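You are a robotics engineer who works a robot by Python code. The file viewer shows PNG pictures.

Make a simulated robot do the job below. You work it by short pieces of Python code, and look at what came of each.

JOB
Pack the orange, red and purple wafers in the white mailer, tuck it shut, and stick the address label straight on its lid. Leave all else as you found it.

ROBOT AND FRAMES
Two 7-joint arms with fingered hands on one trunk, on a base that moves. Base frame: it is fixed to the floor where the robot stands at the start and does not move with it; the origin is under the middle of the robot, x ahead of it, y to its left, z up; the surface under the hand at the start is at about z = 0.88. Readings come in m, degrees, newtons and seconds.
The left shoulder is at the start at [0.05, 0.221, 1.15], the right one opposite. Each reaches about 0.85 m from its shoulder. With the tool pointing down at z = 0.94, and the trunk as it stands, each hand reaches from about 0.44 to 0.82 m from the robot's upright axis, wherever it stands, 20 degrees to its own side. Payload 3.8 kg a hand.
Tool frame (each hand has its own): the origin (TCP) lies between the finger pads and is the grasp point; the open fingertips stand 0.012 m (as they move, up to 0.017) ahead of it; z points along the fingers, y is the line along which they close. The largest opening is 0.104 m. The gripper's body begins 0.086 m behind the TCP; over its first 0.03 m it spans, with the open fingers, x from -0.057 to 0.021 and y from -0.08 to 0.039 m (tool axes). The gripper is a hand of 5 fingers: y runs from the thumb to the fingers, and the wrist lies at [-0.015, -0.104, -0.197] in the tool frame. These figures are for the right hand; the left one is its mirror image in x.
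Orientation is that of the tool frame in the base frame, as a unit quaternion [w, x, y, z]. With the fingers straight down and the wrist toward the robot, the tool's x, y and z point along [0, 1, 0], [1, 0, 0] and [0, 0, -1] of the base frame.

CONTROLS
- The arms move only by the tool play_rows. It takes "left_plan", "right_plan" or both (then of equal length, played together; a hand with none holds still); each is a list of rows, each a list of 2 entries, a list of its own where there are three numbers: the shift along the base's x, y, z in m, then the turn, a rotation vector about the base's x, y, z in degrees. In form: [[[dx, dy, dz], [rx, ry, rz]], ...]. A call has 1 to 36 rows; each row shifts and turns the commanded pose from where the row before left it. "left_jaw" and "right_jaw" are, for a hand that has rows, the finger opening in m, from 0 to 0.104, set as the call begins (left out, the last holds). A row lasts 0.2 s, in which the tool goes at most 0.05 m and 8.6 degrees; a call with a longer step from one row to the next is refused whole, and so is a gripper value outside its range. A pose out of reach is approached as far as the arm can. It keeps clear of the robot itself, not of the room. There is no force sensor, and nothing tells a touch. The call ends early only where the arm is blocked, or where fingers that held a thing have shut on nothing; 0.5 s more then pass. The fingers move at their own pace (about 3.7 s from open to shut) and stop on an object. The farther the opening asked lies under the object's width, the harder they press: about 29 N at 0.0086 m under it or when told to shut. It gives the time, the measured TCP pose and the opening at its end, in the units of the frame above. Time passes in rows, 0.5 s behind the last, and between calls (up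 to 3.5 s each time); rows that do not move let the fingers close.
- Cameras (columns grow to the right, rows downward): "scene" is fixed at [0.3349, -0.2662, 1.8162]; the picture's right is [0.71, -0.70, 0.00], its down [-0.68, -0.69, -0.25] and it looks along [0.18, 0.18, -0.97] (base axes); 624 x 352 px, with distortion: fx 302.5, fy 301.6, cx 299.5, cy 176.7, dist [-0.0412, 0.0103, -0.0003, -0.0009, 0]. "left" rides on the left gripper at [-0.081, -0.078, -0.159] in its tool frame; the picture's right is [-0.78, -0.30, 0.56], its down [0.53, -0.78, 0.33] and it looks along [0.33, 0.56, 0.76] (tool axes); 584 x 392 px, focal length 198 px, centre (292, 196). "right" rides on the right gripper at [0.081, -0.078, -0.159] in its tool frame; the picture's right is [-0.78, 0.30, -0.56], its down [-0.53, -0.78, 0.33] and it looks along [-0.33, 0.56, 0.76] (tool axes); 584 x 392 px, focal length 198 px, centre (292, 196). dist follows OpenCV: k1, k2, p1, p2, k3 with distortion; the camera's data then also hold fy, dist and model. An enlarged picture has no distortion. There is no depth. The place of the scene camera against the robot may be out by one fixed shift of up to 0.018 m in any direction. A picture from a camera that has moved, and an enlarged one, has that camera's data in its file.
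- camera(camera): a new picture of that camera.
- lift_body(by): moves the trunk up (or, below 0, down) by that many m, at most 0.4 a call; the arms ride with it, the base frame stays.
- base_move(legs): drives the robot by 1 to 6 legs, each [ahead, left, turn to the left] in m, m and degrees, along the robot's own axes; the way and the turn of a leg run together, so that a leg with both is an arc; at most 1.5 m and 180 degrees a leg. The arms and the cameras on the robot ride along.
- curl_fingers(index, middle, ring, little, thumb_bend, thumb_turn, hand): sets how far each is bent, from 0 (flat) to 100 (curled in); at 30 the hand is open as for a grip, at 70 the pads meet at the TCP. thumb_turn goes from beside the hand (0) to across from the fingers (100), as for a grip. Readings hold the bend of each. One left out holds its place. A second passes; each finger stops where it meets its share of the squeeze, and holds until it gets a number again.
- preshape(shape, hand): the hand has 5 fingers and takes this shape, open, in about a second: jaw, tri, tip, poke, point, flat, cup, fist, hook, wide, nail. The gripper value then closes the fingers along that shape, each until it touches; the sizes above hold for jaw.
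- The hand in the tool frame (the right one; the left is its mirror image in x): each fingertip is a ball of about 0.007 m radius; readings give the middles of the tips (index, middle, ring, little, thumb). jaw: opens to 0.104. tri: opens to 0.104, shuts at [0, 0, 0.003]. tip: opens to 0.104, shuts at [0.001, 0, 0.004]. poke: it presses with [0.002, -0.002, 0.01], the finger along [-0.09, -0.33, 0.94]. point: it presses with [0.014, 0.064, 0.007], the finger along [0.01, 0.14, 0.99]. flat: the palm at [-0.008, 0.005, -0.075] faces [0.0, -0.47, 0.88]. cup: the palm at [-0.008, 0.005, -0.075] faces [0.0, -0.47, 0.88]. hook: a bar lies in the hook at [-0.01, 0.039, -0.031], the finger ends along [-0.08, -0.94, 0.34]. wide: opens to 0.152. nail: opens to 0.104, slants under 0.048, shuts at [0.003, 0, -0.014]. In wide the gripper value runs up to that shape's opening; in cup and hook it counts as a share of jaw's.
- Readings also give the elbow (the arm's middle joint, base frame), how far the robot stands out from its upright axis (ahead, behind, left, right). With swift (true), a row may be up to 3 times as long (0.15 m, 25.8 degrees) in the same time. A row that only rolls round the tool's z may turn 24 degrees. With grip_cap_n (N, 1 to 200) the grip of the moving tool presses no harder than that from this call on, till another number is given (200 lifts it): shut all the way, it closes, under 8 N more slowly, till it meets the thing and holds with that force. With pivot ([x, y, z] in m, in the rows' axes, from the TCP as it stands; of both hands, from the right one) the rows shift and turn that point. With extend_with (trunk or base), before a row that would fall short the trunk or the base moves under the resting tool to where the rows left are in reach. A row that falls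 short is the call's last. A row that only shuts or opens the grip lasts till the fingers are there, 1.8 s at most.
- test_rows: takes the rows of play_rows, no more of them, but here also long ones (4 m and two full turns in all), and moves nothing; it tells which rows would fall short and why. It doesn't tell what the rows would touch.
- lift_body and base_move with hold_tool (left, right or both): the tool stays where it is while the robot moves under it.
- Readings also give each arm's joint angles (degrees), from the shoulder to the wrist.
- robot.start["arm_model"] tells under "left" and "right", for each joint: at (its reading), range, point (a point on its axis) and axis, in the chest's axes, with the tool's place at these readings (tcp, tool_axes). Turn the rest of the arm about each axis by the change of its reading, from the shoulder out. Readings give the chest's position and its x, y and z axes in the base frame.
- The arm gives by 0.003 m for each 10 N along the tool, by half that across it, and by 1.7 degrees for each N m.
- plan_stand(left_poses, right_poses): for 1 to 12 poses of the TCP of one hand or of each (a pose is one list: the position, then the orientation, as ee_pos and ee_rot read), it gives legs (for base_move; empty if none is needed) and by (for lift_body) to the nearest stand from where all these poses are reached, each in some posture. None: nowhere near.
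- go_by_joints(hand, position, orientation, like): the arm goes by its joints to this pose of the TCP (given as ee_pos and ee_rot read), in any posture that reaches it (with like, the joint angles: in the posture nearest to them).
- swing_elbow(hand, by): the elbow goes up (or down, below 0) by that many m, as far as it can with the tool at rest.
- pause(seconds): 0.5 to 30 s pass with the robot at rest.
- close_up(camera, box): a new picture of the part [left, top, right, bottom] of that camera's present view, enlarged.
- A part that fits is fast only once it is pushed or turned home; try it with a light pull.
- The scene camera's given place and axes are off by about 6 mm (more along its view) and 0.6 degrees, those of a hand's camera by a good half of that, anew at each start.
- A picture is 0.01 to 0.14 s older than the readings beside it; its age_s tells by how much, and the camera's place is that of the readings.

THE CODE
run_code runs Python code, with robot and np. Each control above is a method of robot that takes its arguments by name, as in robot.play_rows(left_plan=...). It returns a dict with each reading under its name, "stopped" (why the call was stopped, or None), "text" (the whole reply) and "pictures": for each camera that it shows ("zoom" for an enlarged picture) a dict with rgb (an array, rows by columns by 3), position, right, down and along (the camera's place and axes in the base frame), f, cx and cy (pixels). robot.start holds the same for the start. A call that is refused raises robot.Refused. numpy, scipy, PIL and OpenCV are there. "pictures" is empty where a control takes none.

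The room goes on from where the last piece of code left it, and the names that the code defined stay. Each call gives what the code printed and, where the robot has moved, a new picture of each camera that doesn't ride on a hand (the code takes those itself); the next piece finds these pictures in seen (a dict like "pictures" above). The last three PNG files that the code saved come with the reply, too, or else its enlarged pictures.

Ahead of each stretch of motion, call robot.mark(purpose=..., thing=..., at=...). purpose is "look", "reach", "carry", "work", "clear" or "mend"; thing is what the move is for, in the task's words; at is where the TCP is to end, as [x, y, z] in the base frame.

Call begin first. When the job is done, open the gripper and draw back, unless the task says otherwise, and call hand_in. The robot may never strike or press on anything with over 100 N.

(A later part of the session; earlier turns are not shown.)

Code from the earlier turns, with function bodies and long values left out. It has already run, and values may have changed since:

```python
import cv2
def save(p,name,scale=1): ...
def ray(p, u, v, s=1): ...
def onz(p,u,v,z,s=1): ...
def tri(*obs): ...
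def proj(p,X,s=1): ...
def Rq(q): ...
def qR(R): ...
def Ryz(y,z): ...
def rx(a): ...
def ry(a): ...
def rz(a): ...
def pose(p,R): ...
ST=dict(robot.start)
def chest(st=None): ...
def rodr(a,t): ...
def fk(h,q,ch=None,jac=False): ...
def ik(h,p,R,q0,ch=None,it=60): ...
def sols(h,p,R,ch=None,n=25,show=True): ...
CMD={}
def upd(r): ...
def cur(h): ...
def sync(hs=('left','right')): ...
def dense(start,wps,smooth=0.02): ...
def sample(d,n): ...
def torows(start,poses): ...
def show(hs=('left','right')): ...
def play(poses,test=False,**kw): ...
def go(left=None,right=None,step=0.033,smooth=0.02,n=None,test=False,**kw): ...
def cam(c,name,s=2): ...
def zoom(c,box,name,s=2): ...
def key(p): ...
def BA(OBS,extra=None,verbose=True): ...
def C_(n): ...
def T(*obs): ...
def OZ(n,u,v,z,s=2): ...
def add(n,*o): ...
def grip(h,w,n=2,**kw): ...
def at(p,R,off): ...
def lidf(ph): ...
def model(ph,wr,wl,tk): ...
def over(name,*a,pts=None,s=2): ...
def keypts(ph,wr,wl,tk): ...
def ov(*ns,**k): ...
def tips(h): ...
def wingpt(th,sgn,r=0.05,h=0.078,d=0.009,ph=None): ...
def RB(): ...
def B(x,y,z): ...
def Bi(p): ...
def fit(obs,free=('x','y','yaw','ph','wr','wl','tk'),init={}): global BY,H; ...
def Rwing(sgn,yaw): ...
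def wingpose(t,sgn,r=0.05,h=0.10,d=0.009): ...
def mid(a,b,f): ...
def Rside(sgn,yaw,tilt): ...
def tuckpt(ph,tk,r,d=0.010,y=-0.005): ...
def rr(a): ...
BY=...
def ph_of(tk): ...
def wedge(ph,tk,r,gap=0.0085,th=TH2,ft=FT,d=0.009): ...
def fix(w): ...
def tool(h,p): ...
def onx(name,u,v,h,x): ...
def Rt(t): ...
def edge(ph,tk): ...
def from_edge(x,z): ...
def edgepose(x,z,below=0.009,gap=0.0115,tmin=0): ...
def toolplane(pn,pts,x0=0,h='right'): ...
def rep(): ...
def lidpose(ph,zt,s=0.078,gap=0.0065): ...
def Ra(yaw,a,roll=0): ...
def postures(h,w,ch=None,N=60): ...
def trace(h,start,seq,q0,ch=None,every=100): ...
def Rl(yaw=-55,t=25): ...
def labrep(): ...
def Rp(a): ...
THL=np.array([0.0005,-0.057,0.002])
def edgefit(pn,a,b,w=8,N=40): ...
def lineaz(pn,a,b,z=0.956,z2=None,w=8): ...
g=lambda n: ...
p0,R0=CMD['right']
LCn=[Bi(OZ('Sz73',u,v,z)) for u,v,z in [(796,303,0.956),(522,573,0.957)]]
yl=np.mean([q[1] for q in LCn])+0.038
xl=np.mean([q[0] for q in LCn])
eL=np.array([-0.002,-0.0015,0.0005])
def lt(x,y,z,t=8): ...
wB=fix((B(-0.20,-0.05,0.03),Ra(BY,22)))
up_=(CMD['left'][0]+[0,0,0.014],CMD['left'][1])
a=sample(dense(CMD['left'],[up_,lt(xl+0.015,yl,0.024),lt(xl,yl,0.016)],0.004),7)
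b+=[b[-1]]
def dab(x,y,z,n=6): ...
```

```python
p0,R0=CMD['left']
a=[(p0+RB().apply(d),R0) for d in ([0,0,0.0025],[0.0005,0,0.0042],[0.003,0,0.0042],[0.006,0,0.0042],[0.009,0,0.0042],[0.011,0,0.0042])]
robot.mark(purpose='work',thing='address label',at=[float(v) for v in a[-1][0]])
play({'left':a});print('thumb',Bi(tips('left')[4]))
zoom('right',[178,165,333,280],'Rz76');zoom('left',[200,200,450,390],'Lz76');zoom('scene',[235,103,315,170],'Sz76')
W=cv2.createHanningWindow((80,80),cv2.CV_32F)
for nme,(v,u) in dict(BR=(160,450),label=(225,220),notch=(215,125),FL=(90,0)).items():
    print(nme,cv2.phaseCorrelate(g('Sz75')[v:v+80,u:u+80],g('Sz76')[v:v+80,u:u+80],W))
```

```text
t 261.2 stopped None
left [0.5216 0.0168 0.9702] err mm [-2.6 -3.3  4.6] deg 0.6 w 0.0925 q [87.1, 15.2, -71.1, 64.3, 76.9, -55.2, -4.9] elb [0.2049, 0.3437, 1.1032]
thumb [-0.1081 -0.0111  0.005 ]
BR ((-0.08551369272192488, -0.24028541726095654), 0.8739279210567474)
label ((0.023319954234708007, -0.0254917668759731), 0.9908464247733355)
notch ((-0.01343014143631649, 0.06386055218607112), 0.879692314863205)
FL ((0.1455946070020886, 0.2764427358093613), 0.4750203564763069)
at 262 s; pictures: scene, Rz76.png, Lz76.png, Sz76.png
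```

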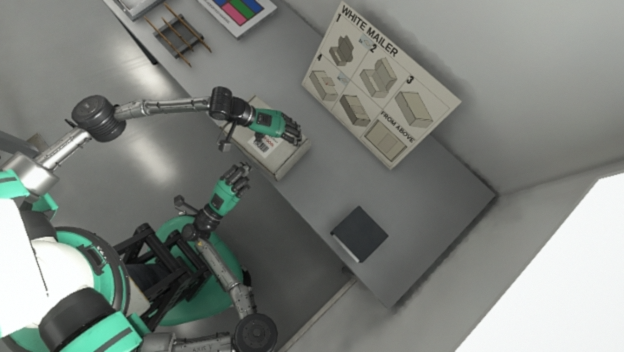

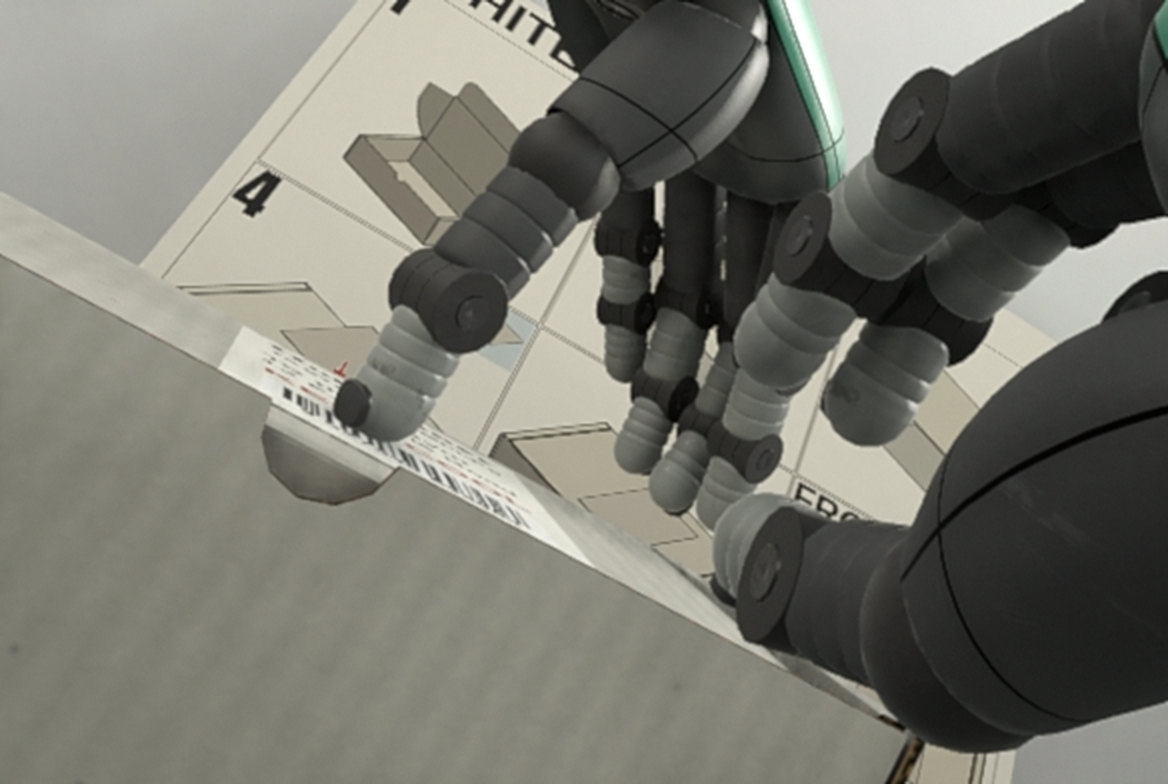

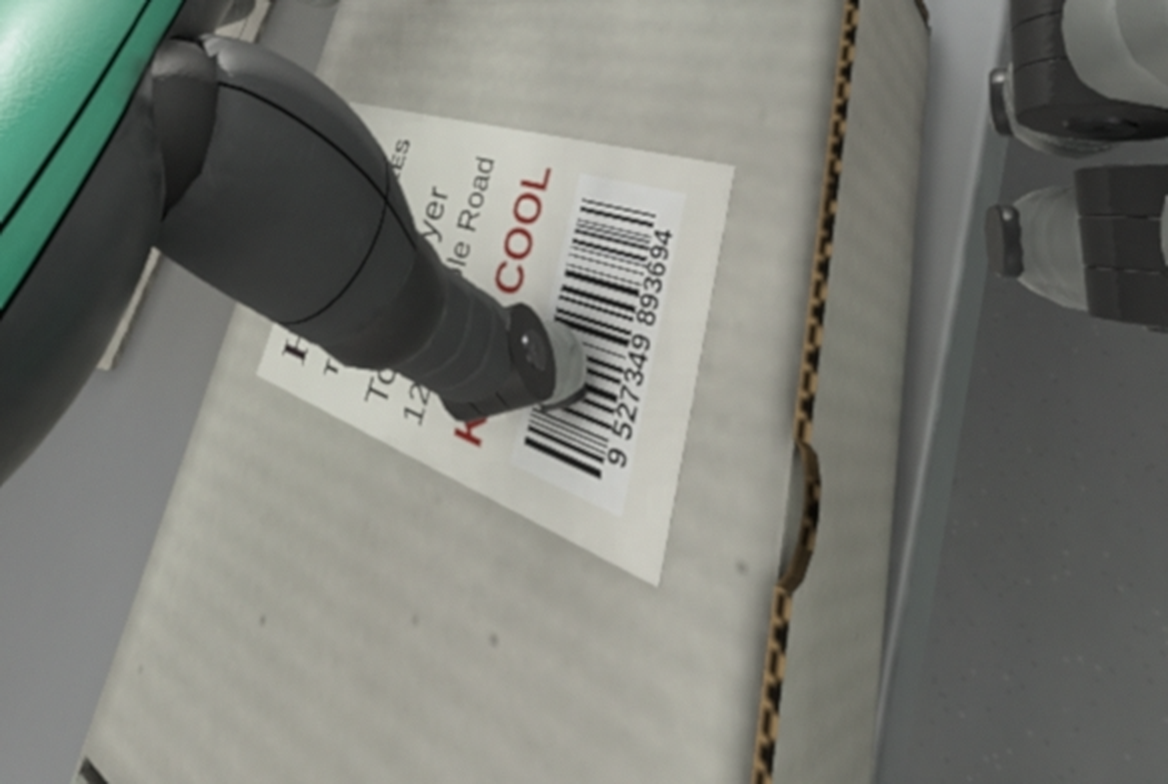

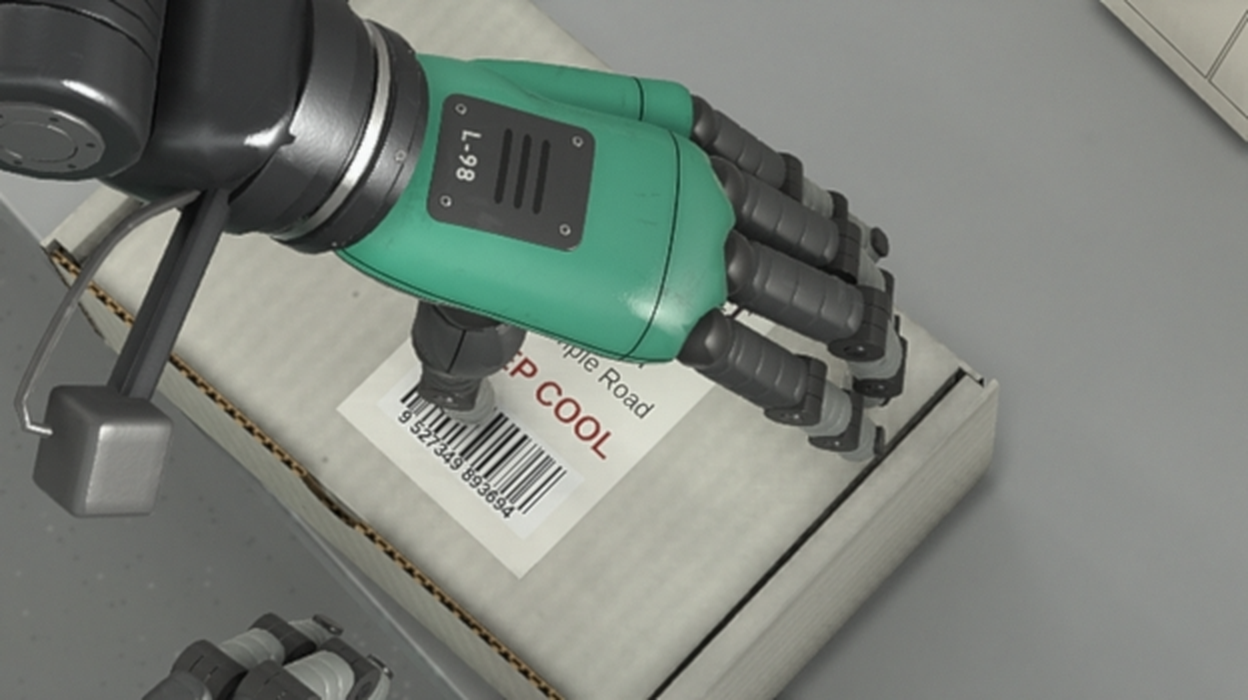

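```python
zoom('right',[205,210,250,242],'Rz77');zoom('left',[295,265,355,315],'Lz77');zoom('scene',[245,132,275,154],'Sz77');print(ST['left_fingertips'],ST['left_bend'])
```

```text
[[-0.0058, 0.0585, 0.0023], [0.0105, 0.0586, 0.0034], [0.0278, 0.06, 0.0006], [0.0436, 0.0572, -0.0185], [-0.0022, -0.0569, 0.0017]] [32.0, 30.0, 30.0, 30.0, 38.0, 96.0]
at 265 s; pictures: Rz77.png, Lz77.png, Sz77.png
```

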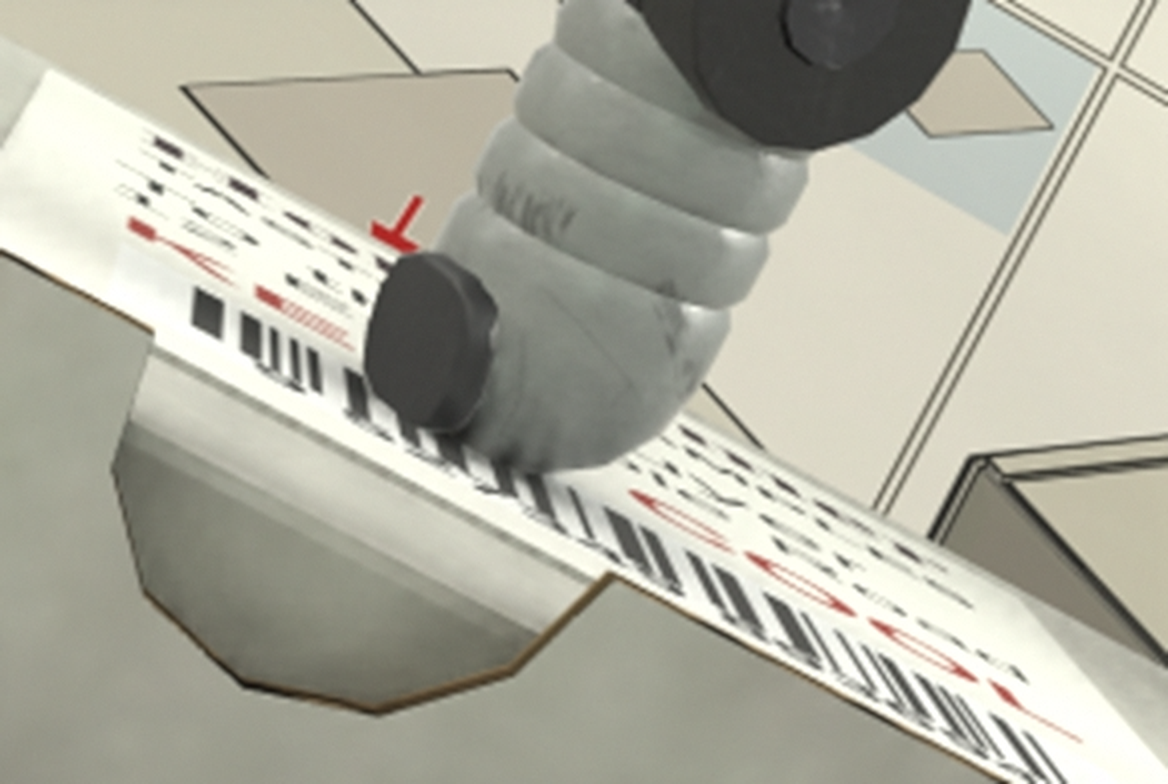

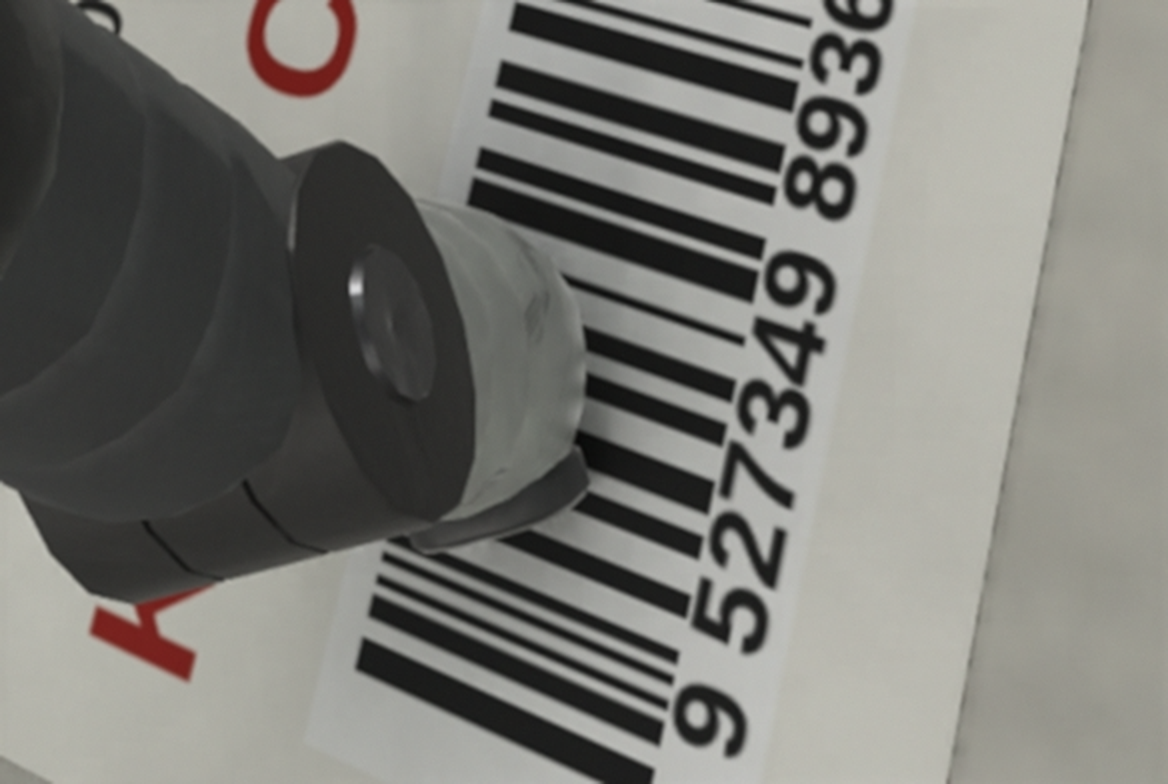

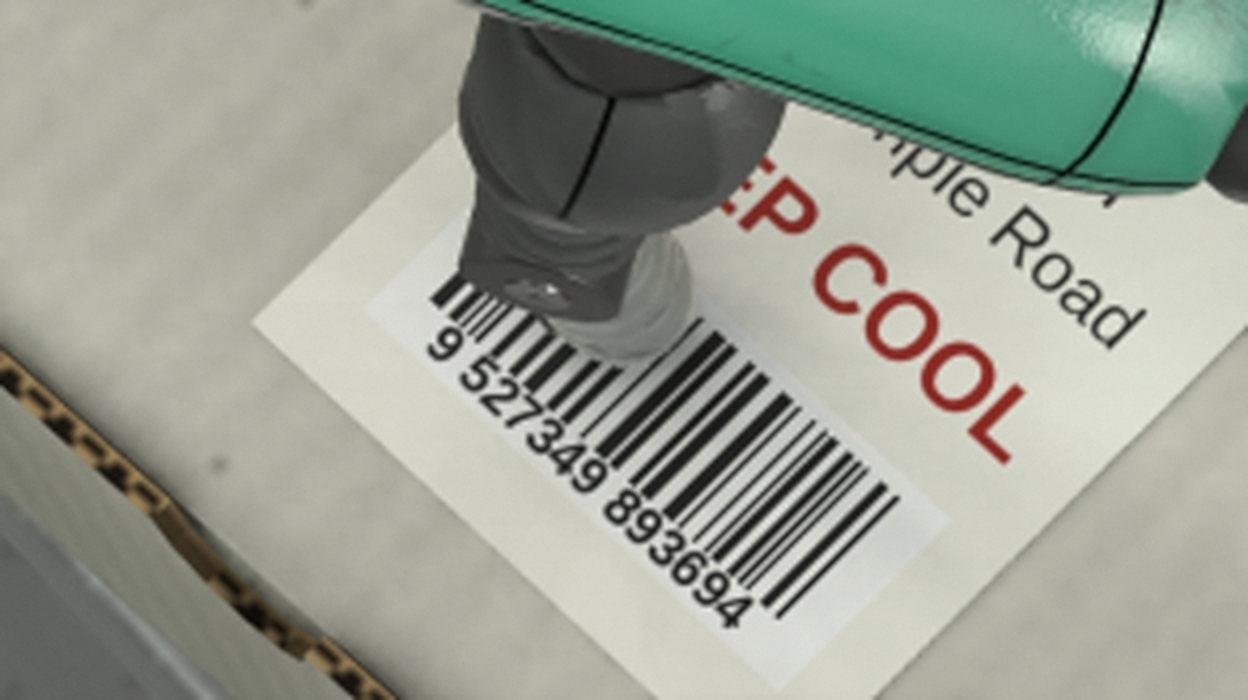

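```python
p0,R0=CMD['left']
w1=(p0+RB().apply([0.002,0.001,-0.0022]),R0);w2=(p0+RB().apply([0.022,0.001,-0.002]),R0)
robot.mark(purpose='work',thing='address label',at=[float(v) for v in w2[0]])
go(left=[w1,w2],n=7,smooth=0.001);print('thumb',Bi(tips('left')[4]))
zoom('right',[178,165,333,280],'Rz78');zoom('left',[200,200,450,390],'Lz78');zoom('scene',[235,103,315,170],'Sz78')
```

```text
t 267.2 stopped None
left [0.5421 0.0222 0.9689] err mm [-4.  -0.6  5.3] deg 1.0 w 0.091 q [87.9, 11.0, -69.7, 54.9, 79.1, -55.6, -11.1] elb [0.207, 0.3181, 1.1108]
thumb [-0.0857 -0.0052  0.0045]
at 268 s; pictures: scene, Rz78.png, Lz78.png, Sz78.png
```

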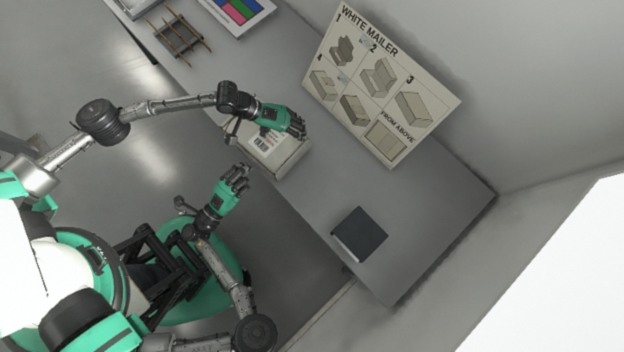

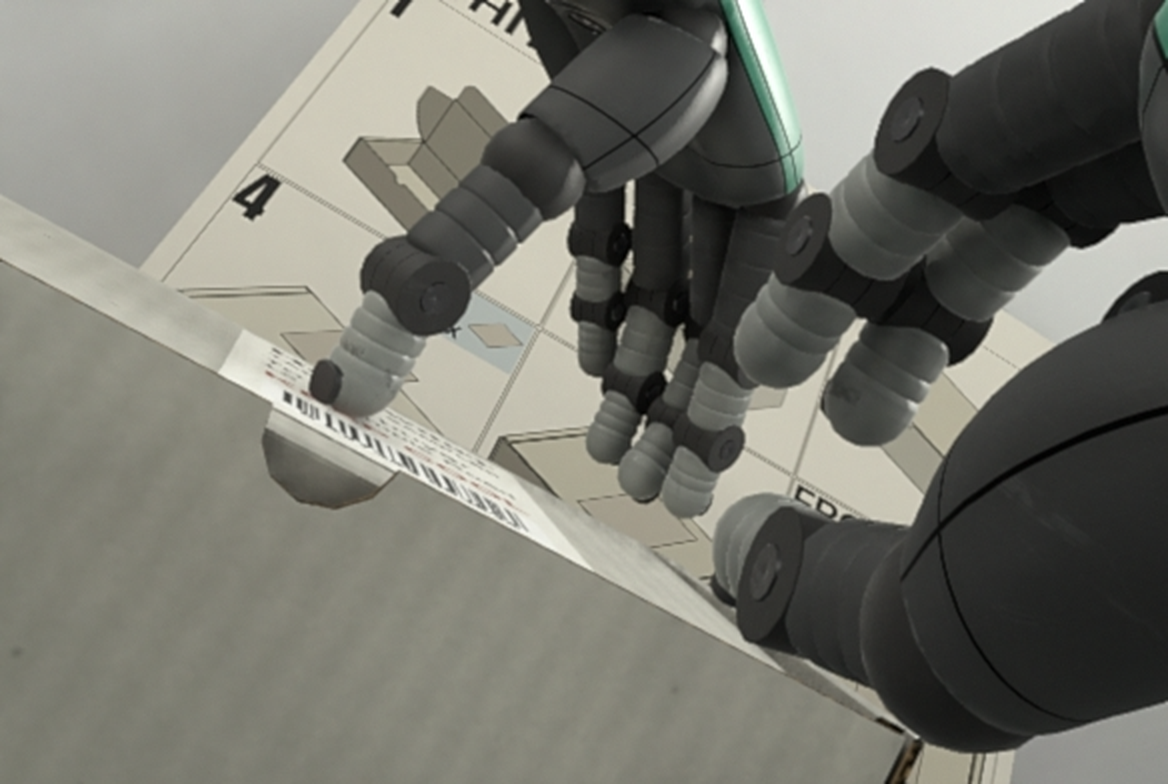

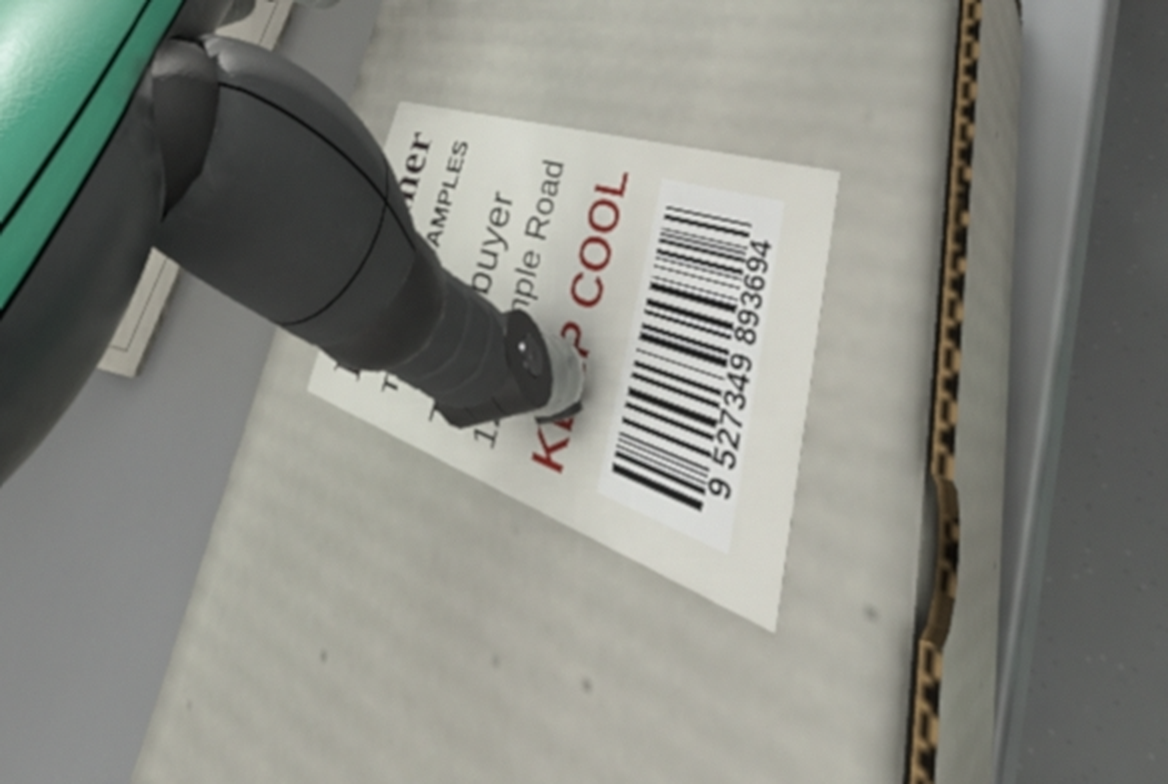

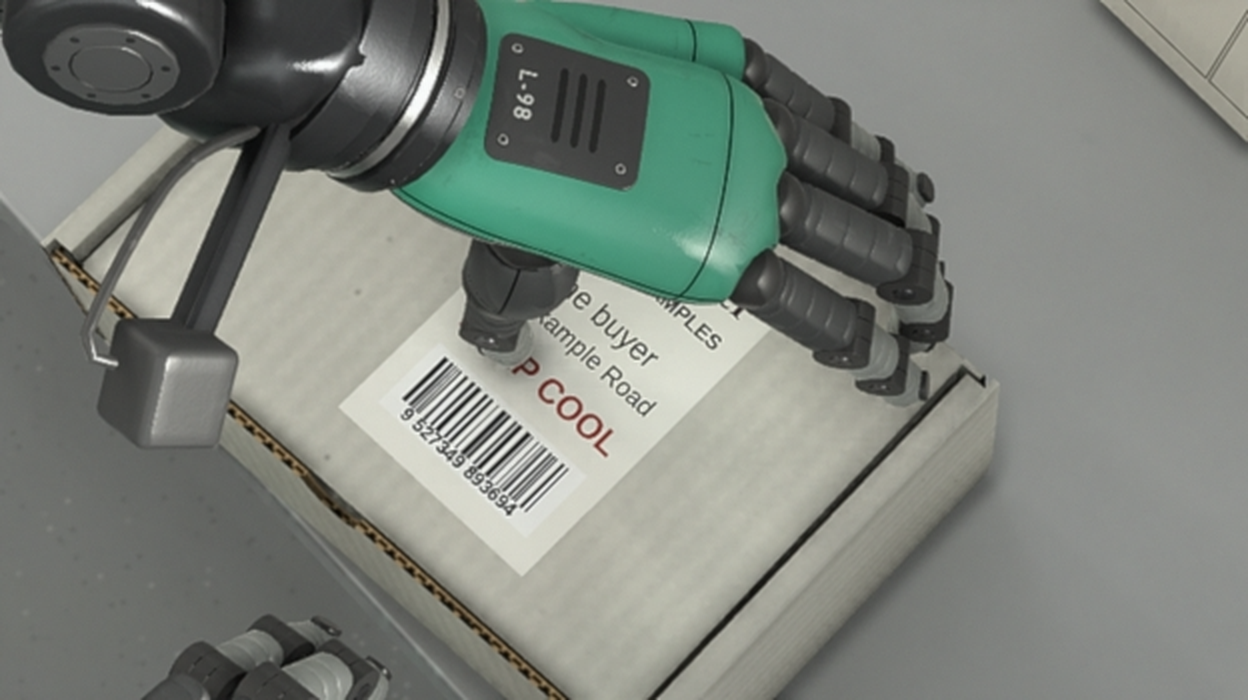

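```python
def lt2(x,y,z,yaw=-55,t=8): R_=Rl(yaw,t);w=at(B(x,y,z),R_,THL);return (w[0]-eL,w[1])
ws=[lt2(-0.074,0.002,-0.0016),lt2(-0.037,0.002,-0.0006,-50,10),lt2(-0.037,-0.043,-0.0006,-46,11),lt2(-0.119,-0.042,-0.003,-50,9),lt2(-0.119,-0.014,-0.003,-52,8)]
trace('left',CMD['left'],ws,ST['left_joint angles'],every=100)
FTr=np.array([0.0008,0.014,0.0035])
pp=fix(at(B(-0.178,0.0,-0.021),Ra(2,25),FTr))
robot.mark(purpose='work',thing='address label',at=[float(v) for v in ws[-1][0]])
a=sample(dense(CMD['left'],ws,0.005),20);b=sample(dense(CMD['right'],[pp],0),8);b+=[b[-1]]*12
r=play({'left':a,'right':b})
if r:
    print('thumb',Bi(tips('left')[4]))
    cam('right','R79');zoom('left',[200,200,450,390],'Lz79');zoom('scene',[235,103,315,170],'Sz79')
```

```text
[0.55 0.02 0.96] [ 87.  11. -69.  54.  80. -54. -13.] 0.0 [0.21 0.32 1.11]
[0.57 0.03 0.97] [ 88.   7. -68.  44.  81. -53. -17.] 0.0 [0.21 0.3  1.11]
[0.59 0.02 0.97] [ 90.   1. -68.  34.  80. -50. -18.] 0.0 [0.21 0.27 1.12]
[ 0.59 -0.    0.97] [ 90.   0. -70.  37.  77. -49. -11.] 0.0 [0.21 0.27 1.12]
[ 0.56 -0.01  0.97] [ 89.   6. -73.  51.  74. -50.  -1.] 0.0 [0.21 0.3  1.11]
[ 0.53 -0.01  0.96] [ 88.  12. -74.  63.  72. -52.   4.] 0.0 [0.21 0.32 1.11]
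[0.51 0.01 0.96] [ 87.  17. -73.  69.  73. -53.   2.] 0.0 [0.2  0.35 1.1 ]
t 273.6 stopped None
left [0.5106 0.0089 0.9703] err mm [-2.2 -5.6  7.9] deg 0.5 w 0.0906 q [88.8, 17.0, -75.6, 69.6, 74.5, -53.2, 4.5] elb [0.2045, 0.3493, 1.1122]
right [0.4042 0.0614 0.9237] err mm [-0.8 -1.7  1.9] deg 0.3 w 0.0135 q [74.3, 28.4, -109.0, 110.3, -43.4, -93.0, 109.1] elb [0.161, -0.2661, 1.0334]
thumb [-0.1193 -0.0223  0.0056]
at 275 s; pictures: scene, R79.png, Lz79.png, Sz79.png
```

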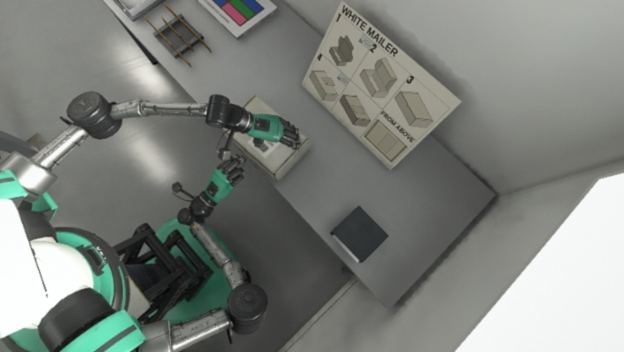

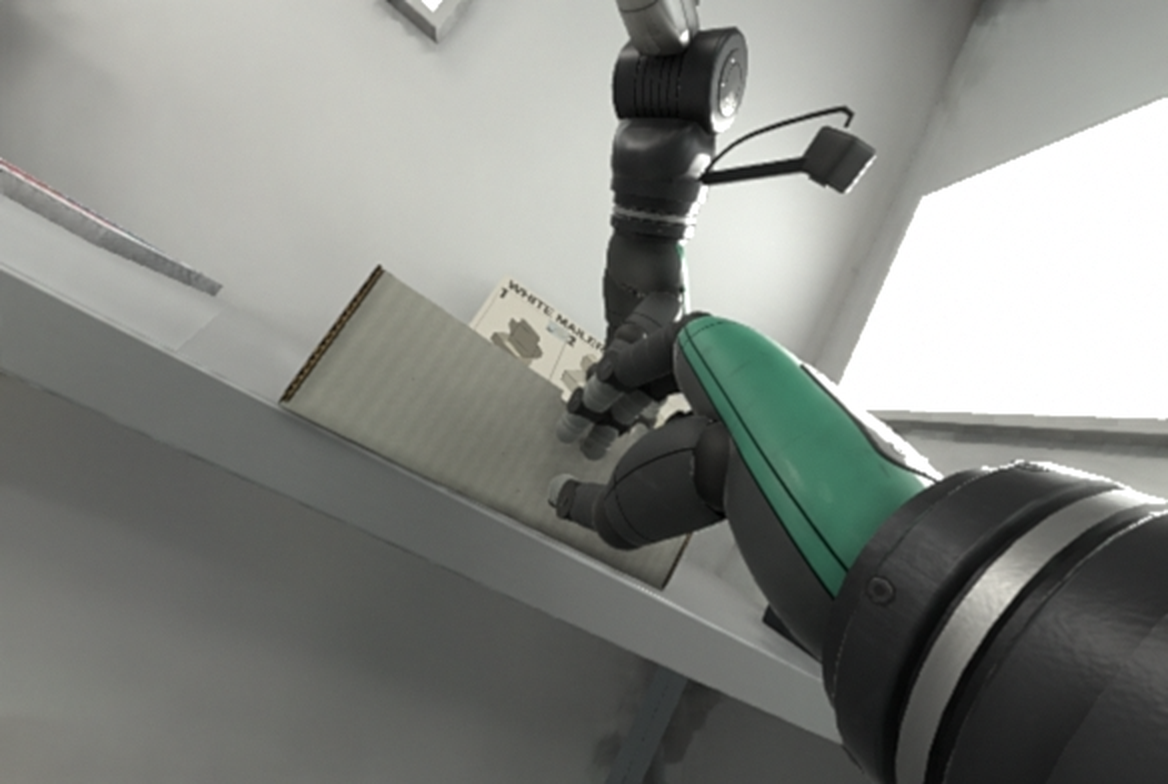

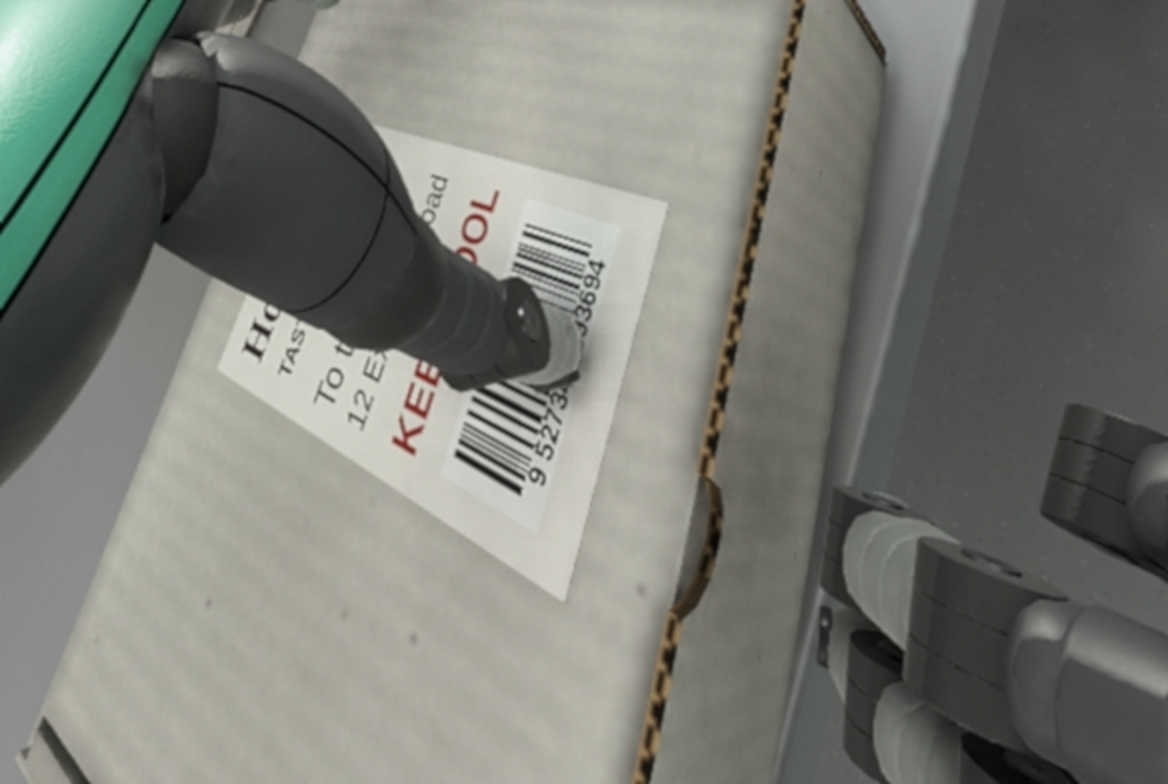

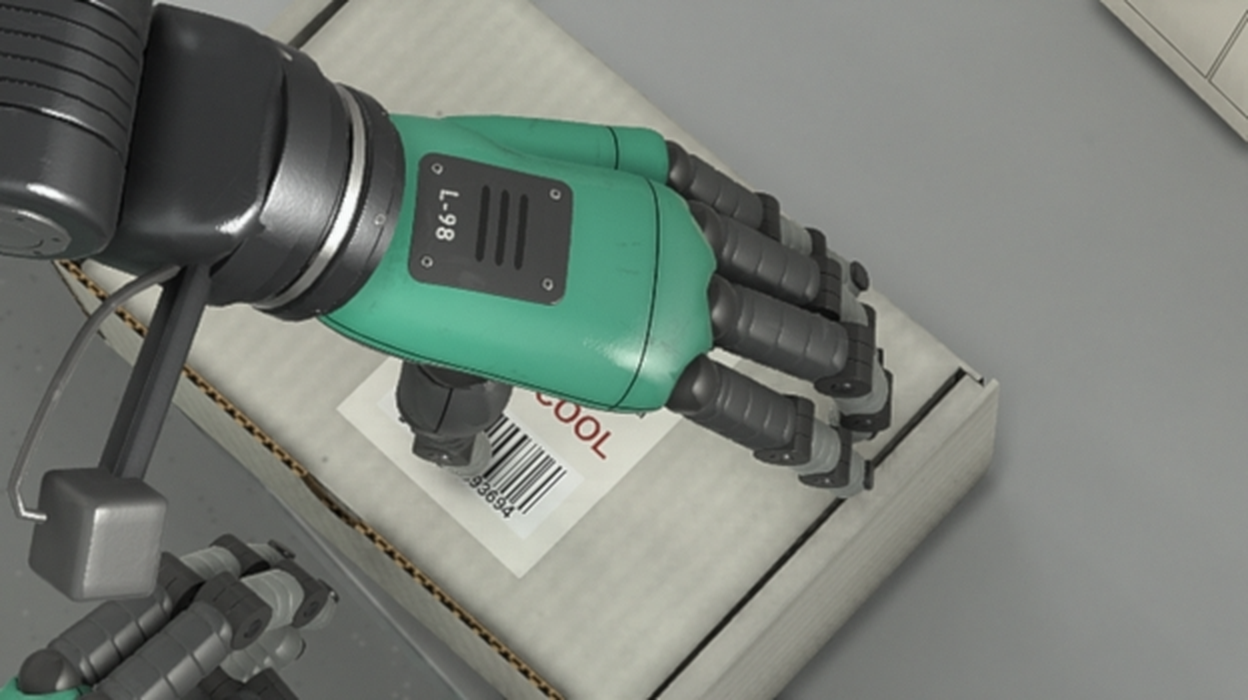

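```python
p0,R0=CMD['left']
lw=[(p0+[0,0,0.045],R0),(np.array([0.45,0.17,1.08]),Rl(-50,18))]
robot.mark(purpose='clear',thing='address label',at=[float(v) for v in lw[-1][0]])
go(left=lw,smooth=0.015,n=10)
p1,R1=CMD['right']
w=(p1+[0.062,0.001,0],Ra(0.5,25))
robot.mark(purpose='mend',thing='white mailer',at=[float(v) for v in w[0]])
go(right=[w],n=10)
cam('right','R80');cam('left','L80');zoom('scene',[225,80,330,178],'S80')
```

```text
t 277.5 stopped None
left [0.4491 0.1693 1.0803] err mm [-0.9 -0.7  0.3] deg 0.2 w 0.0962 q [87.2, 51.9, -62.6, 102.2, 84.2, -54.7, 3.3] elb [0.1174, 0.5051, 1.1273]
t 280.5 stopped None
right [0.4677 0.0622 0.924 ] err mm [ 0.7 -1.9  2.2] deg 0.3 w 0.0122 q [76.4, 24.9, -106.7, 98.9, -39.3, -86.4, 112.7] elb [0.173, -0.2486, 1.0396]
at 282 s; pictures: scene, R80.png, L80.png, S80.png
```

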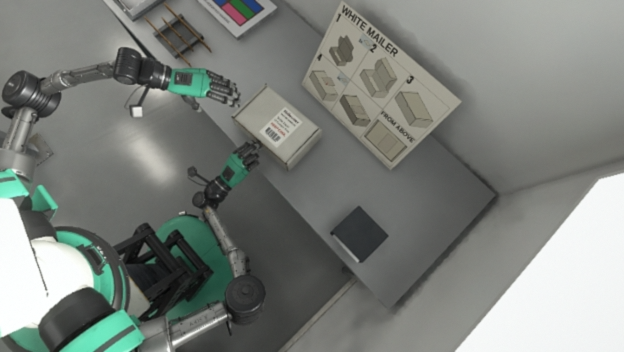

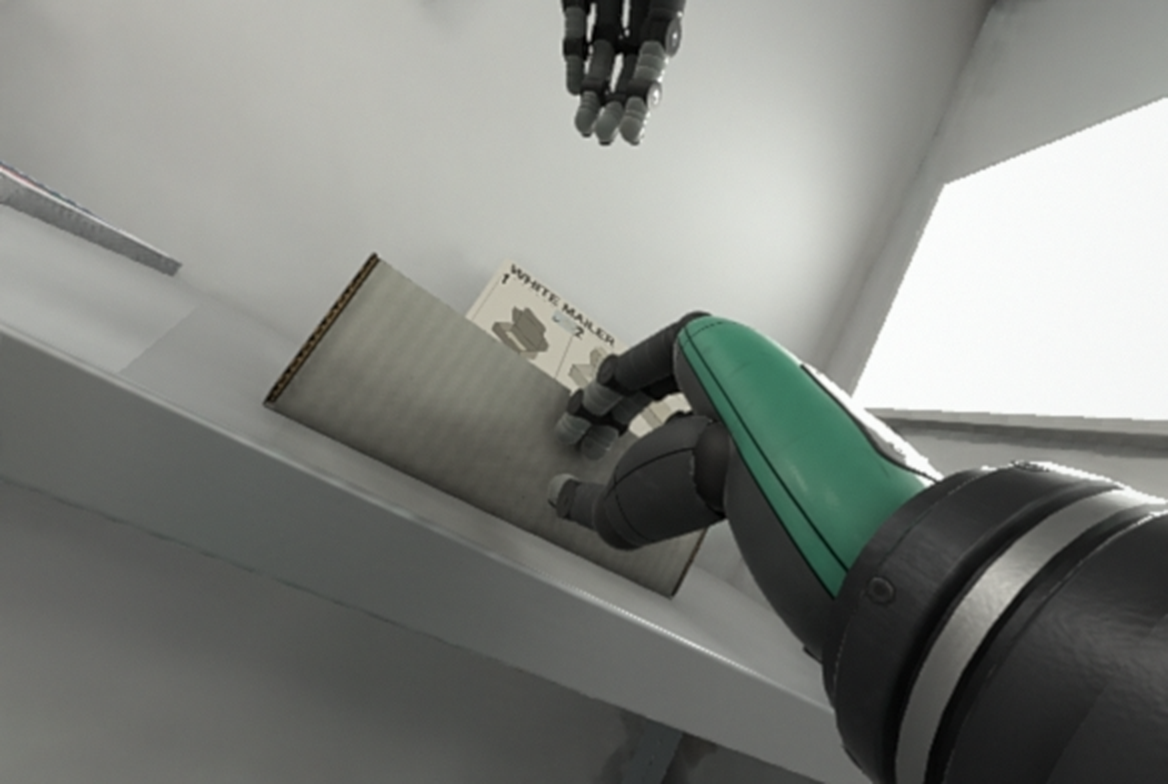

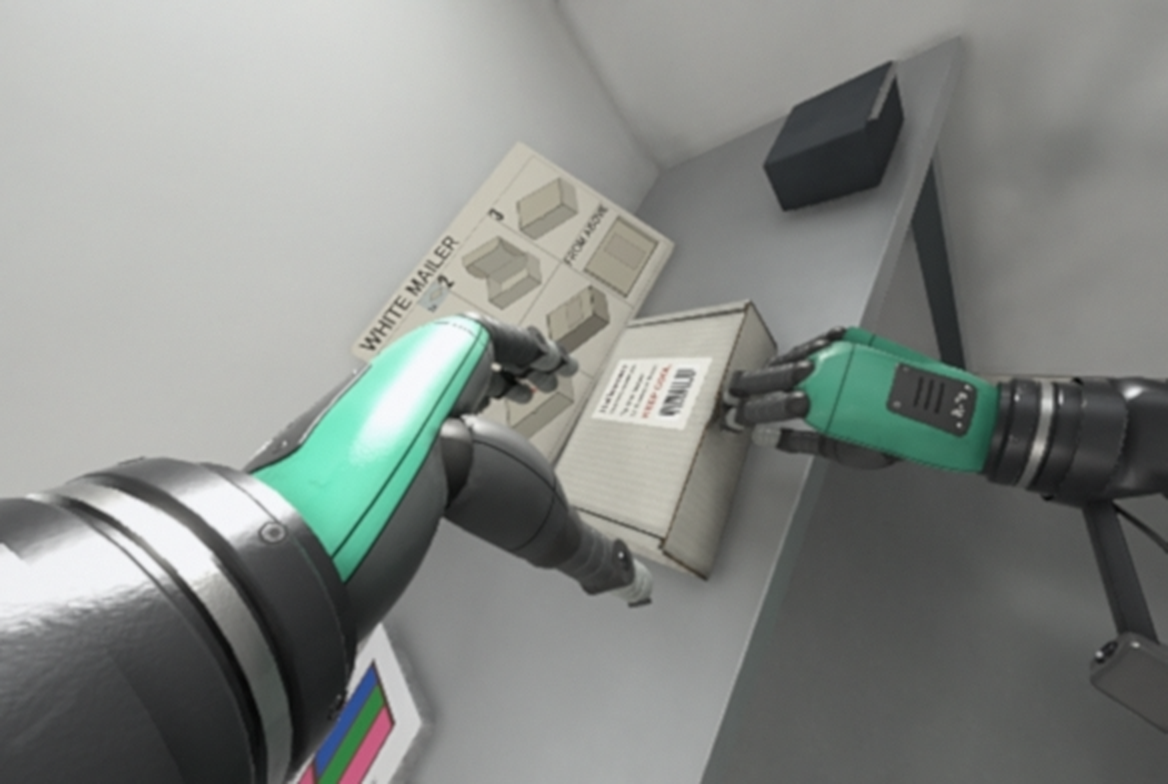

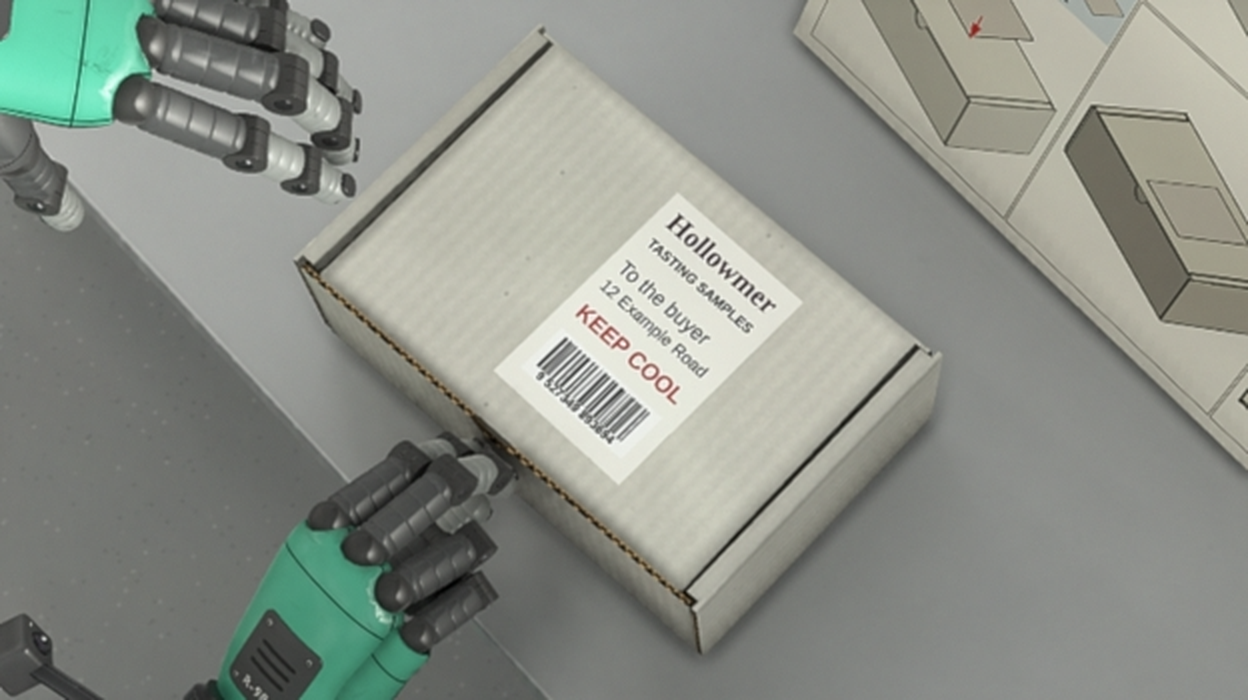

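```python
p1,R1=CMD['right']
fin=(np.array([0.385,-0.08,0.995]),Ra(0,25))
robot.mark(purpose='clear',thing='white mailer',at=[float(v) for v in fin[0]])
a=sample(dense(CMD['right'],[(p1+[-0.045,-0.003,0.02],R1),fin],0.015),9)
play({'right':a[:4]});play({'right':a[4:]},right_jaw=0.1)
cam('right','R81');cam('left','L81');zoom('left',[265,140,415,295],'Lz81');zoom('scene',[225,80,330,178],'S81')
```

```text
t 283.7 stopped None
right [0.4109 0.0193 0.9594] err mm [-0.3 -0.6  2.1] deg 0.3 w 0.0139 q [78.9, 37.1, -108.2, 118.4, -40.9, -91.7, 107.8] elb [0.1513, -0.3045, 1.0593]
t 285.5 stopped None
right [ 0.3847 -0.0806  0.9978] err mm [-0.3 -0.6  2.8] deg 0.3 w 0.0952 q [83.9, 61.3, -110.4, 134.5, -43.7, -83.4, 109.9] elb [0.075, -0.3951, 1.1015]
at 287 s; pictures: scene, L81.png, Lz81.png, S81.png
```

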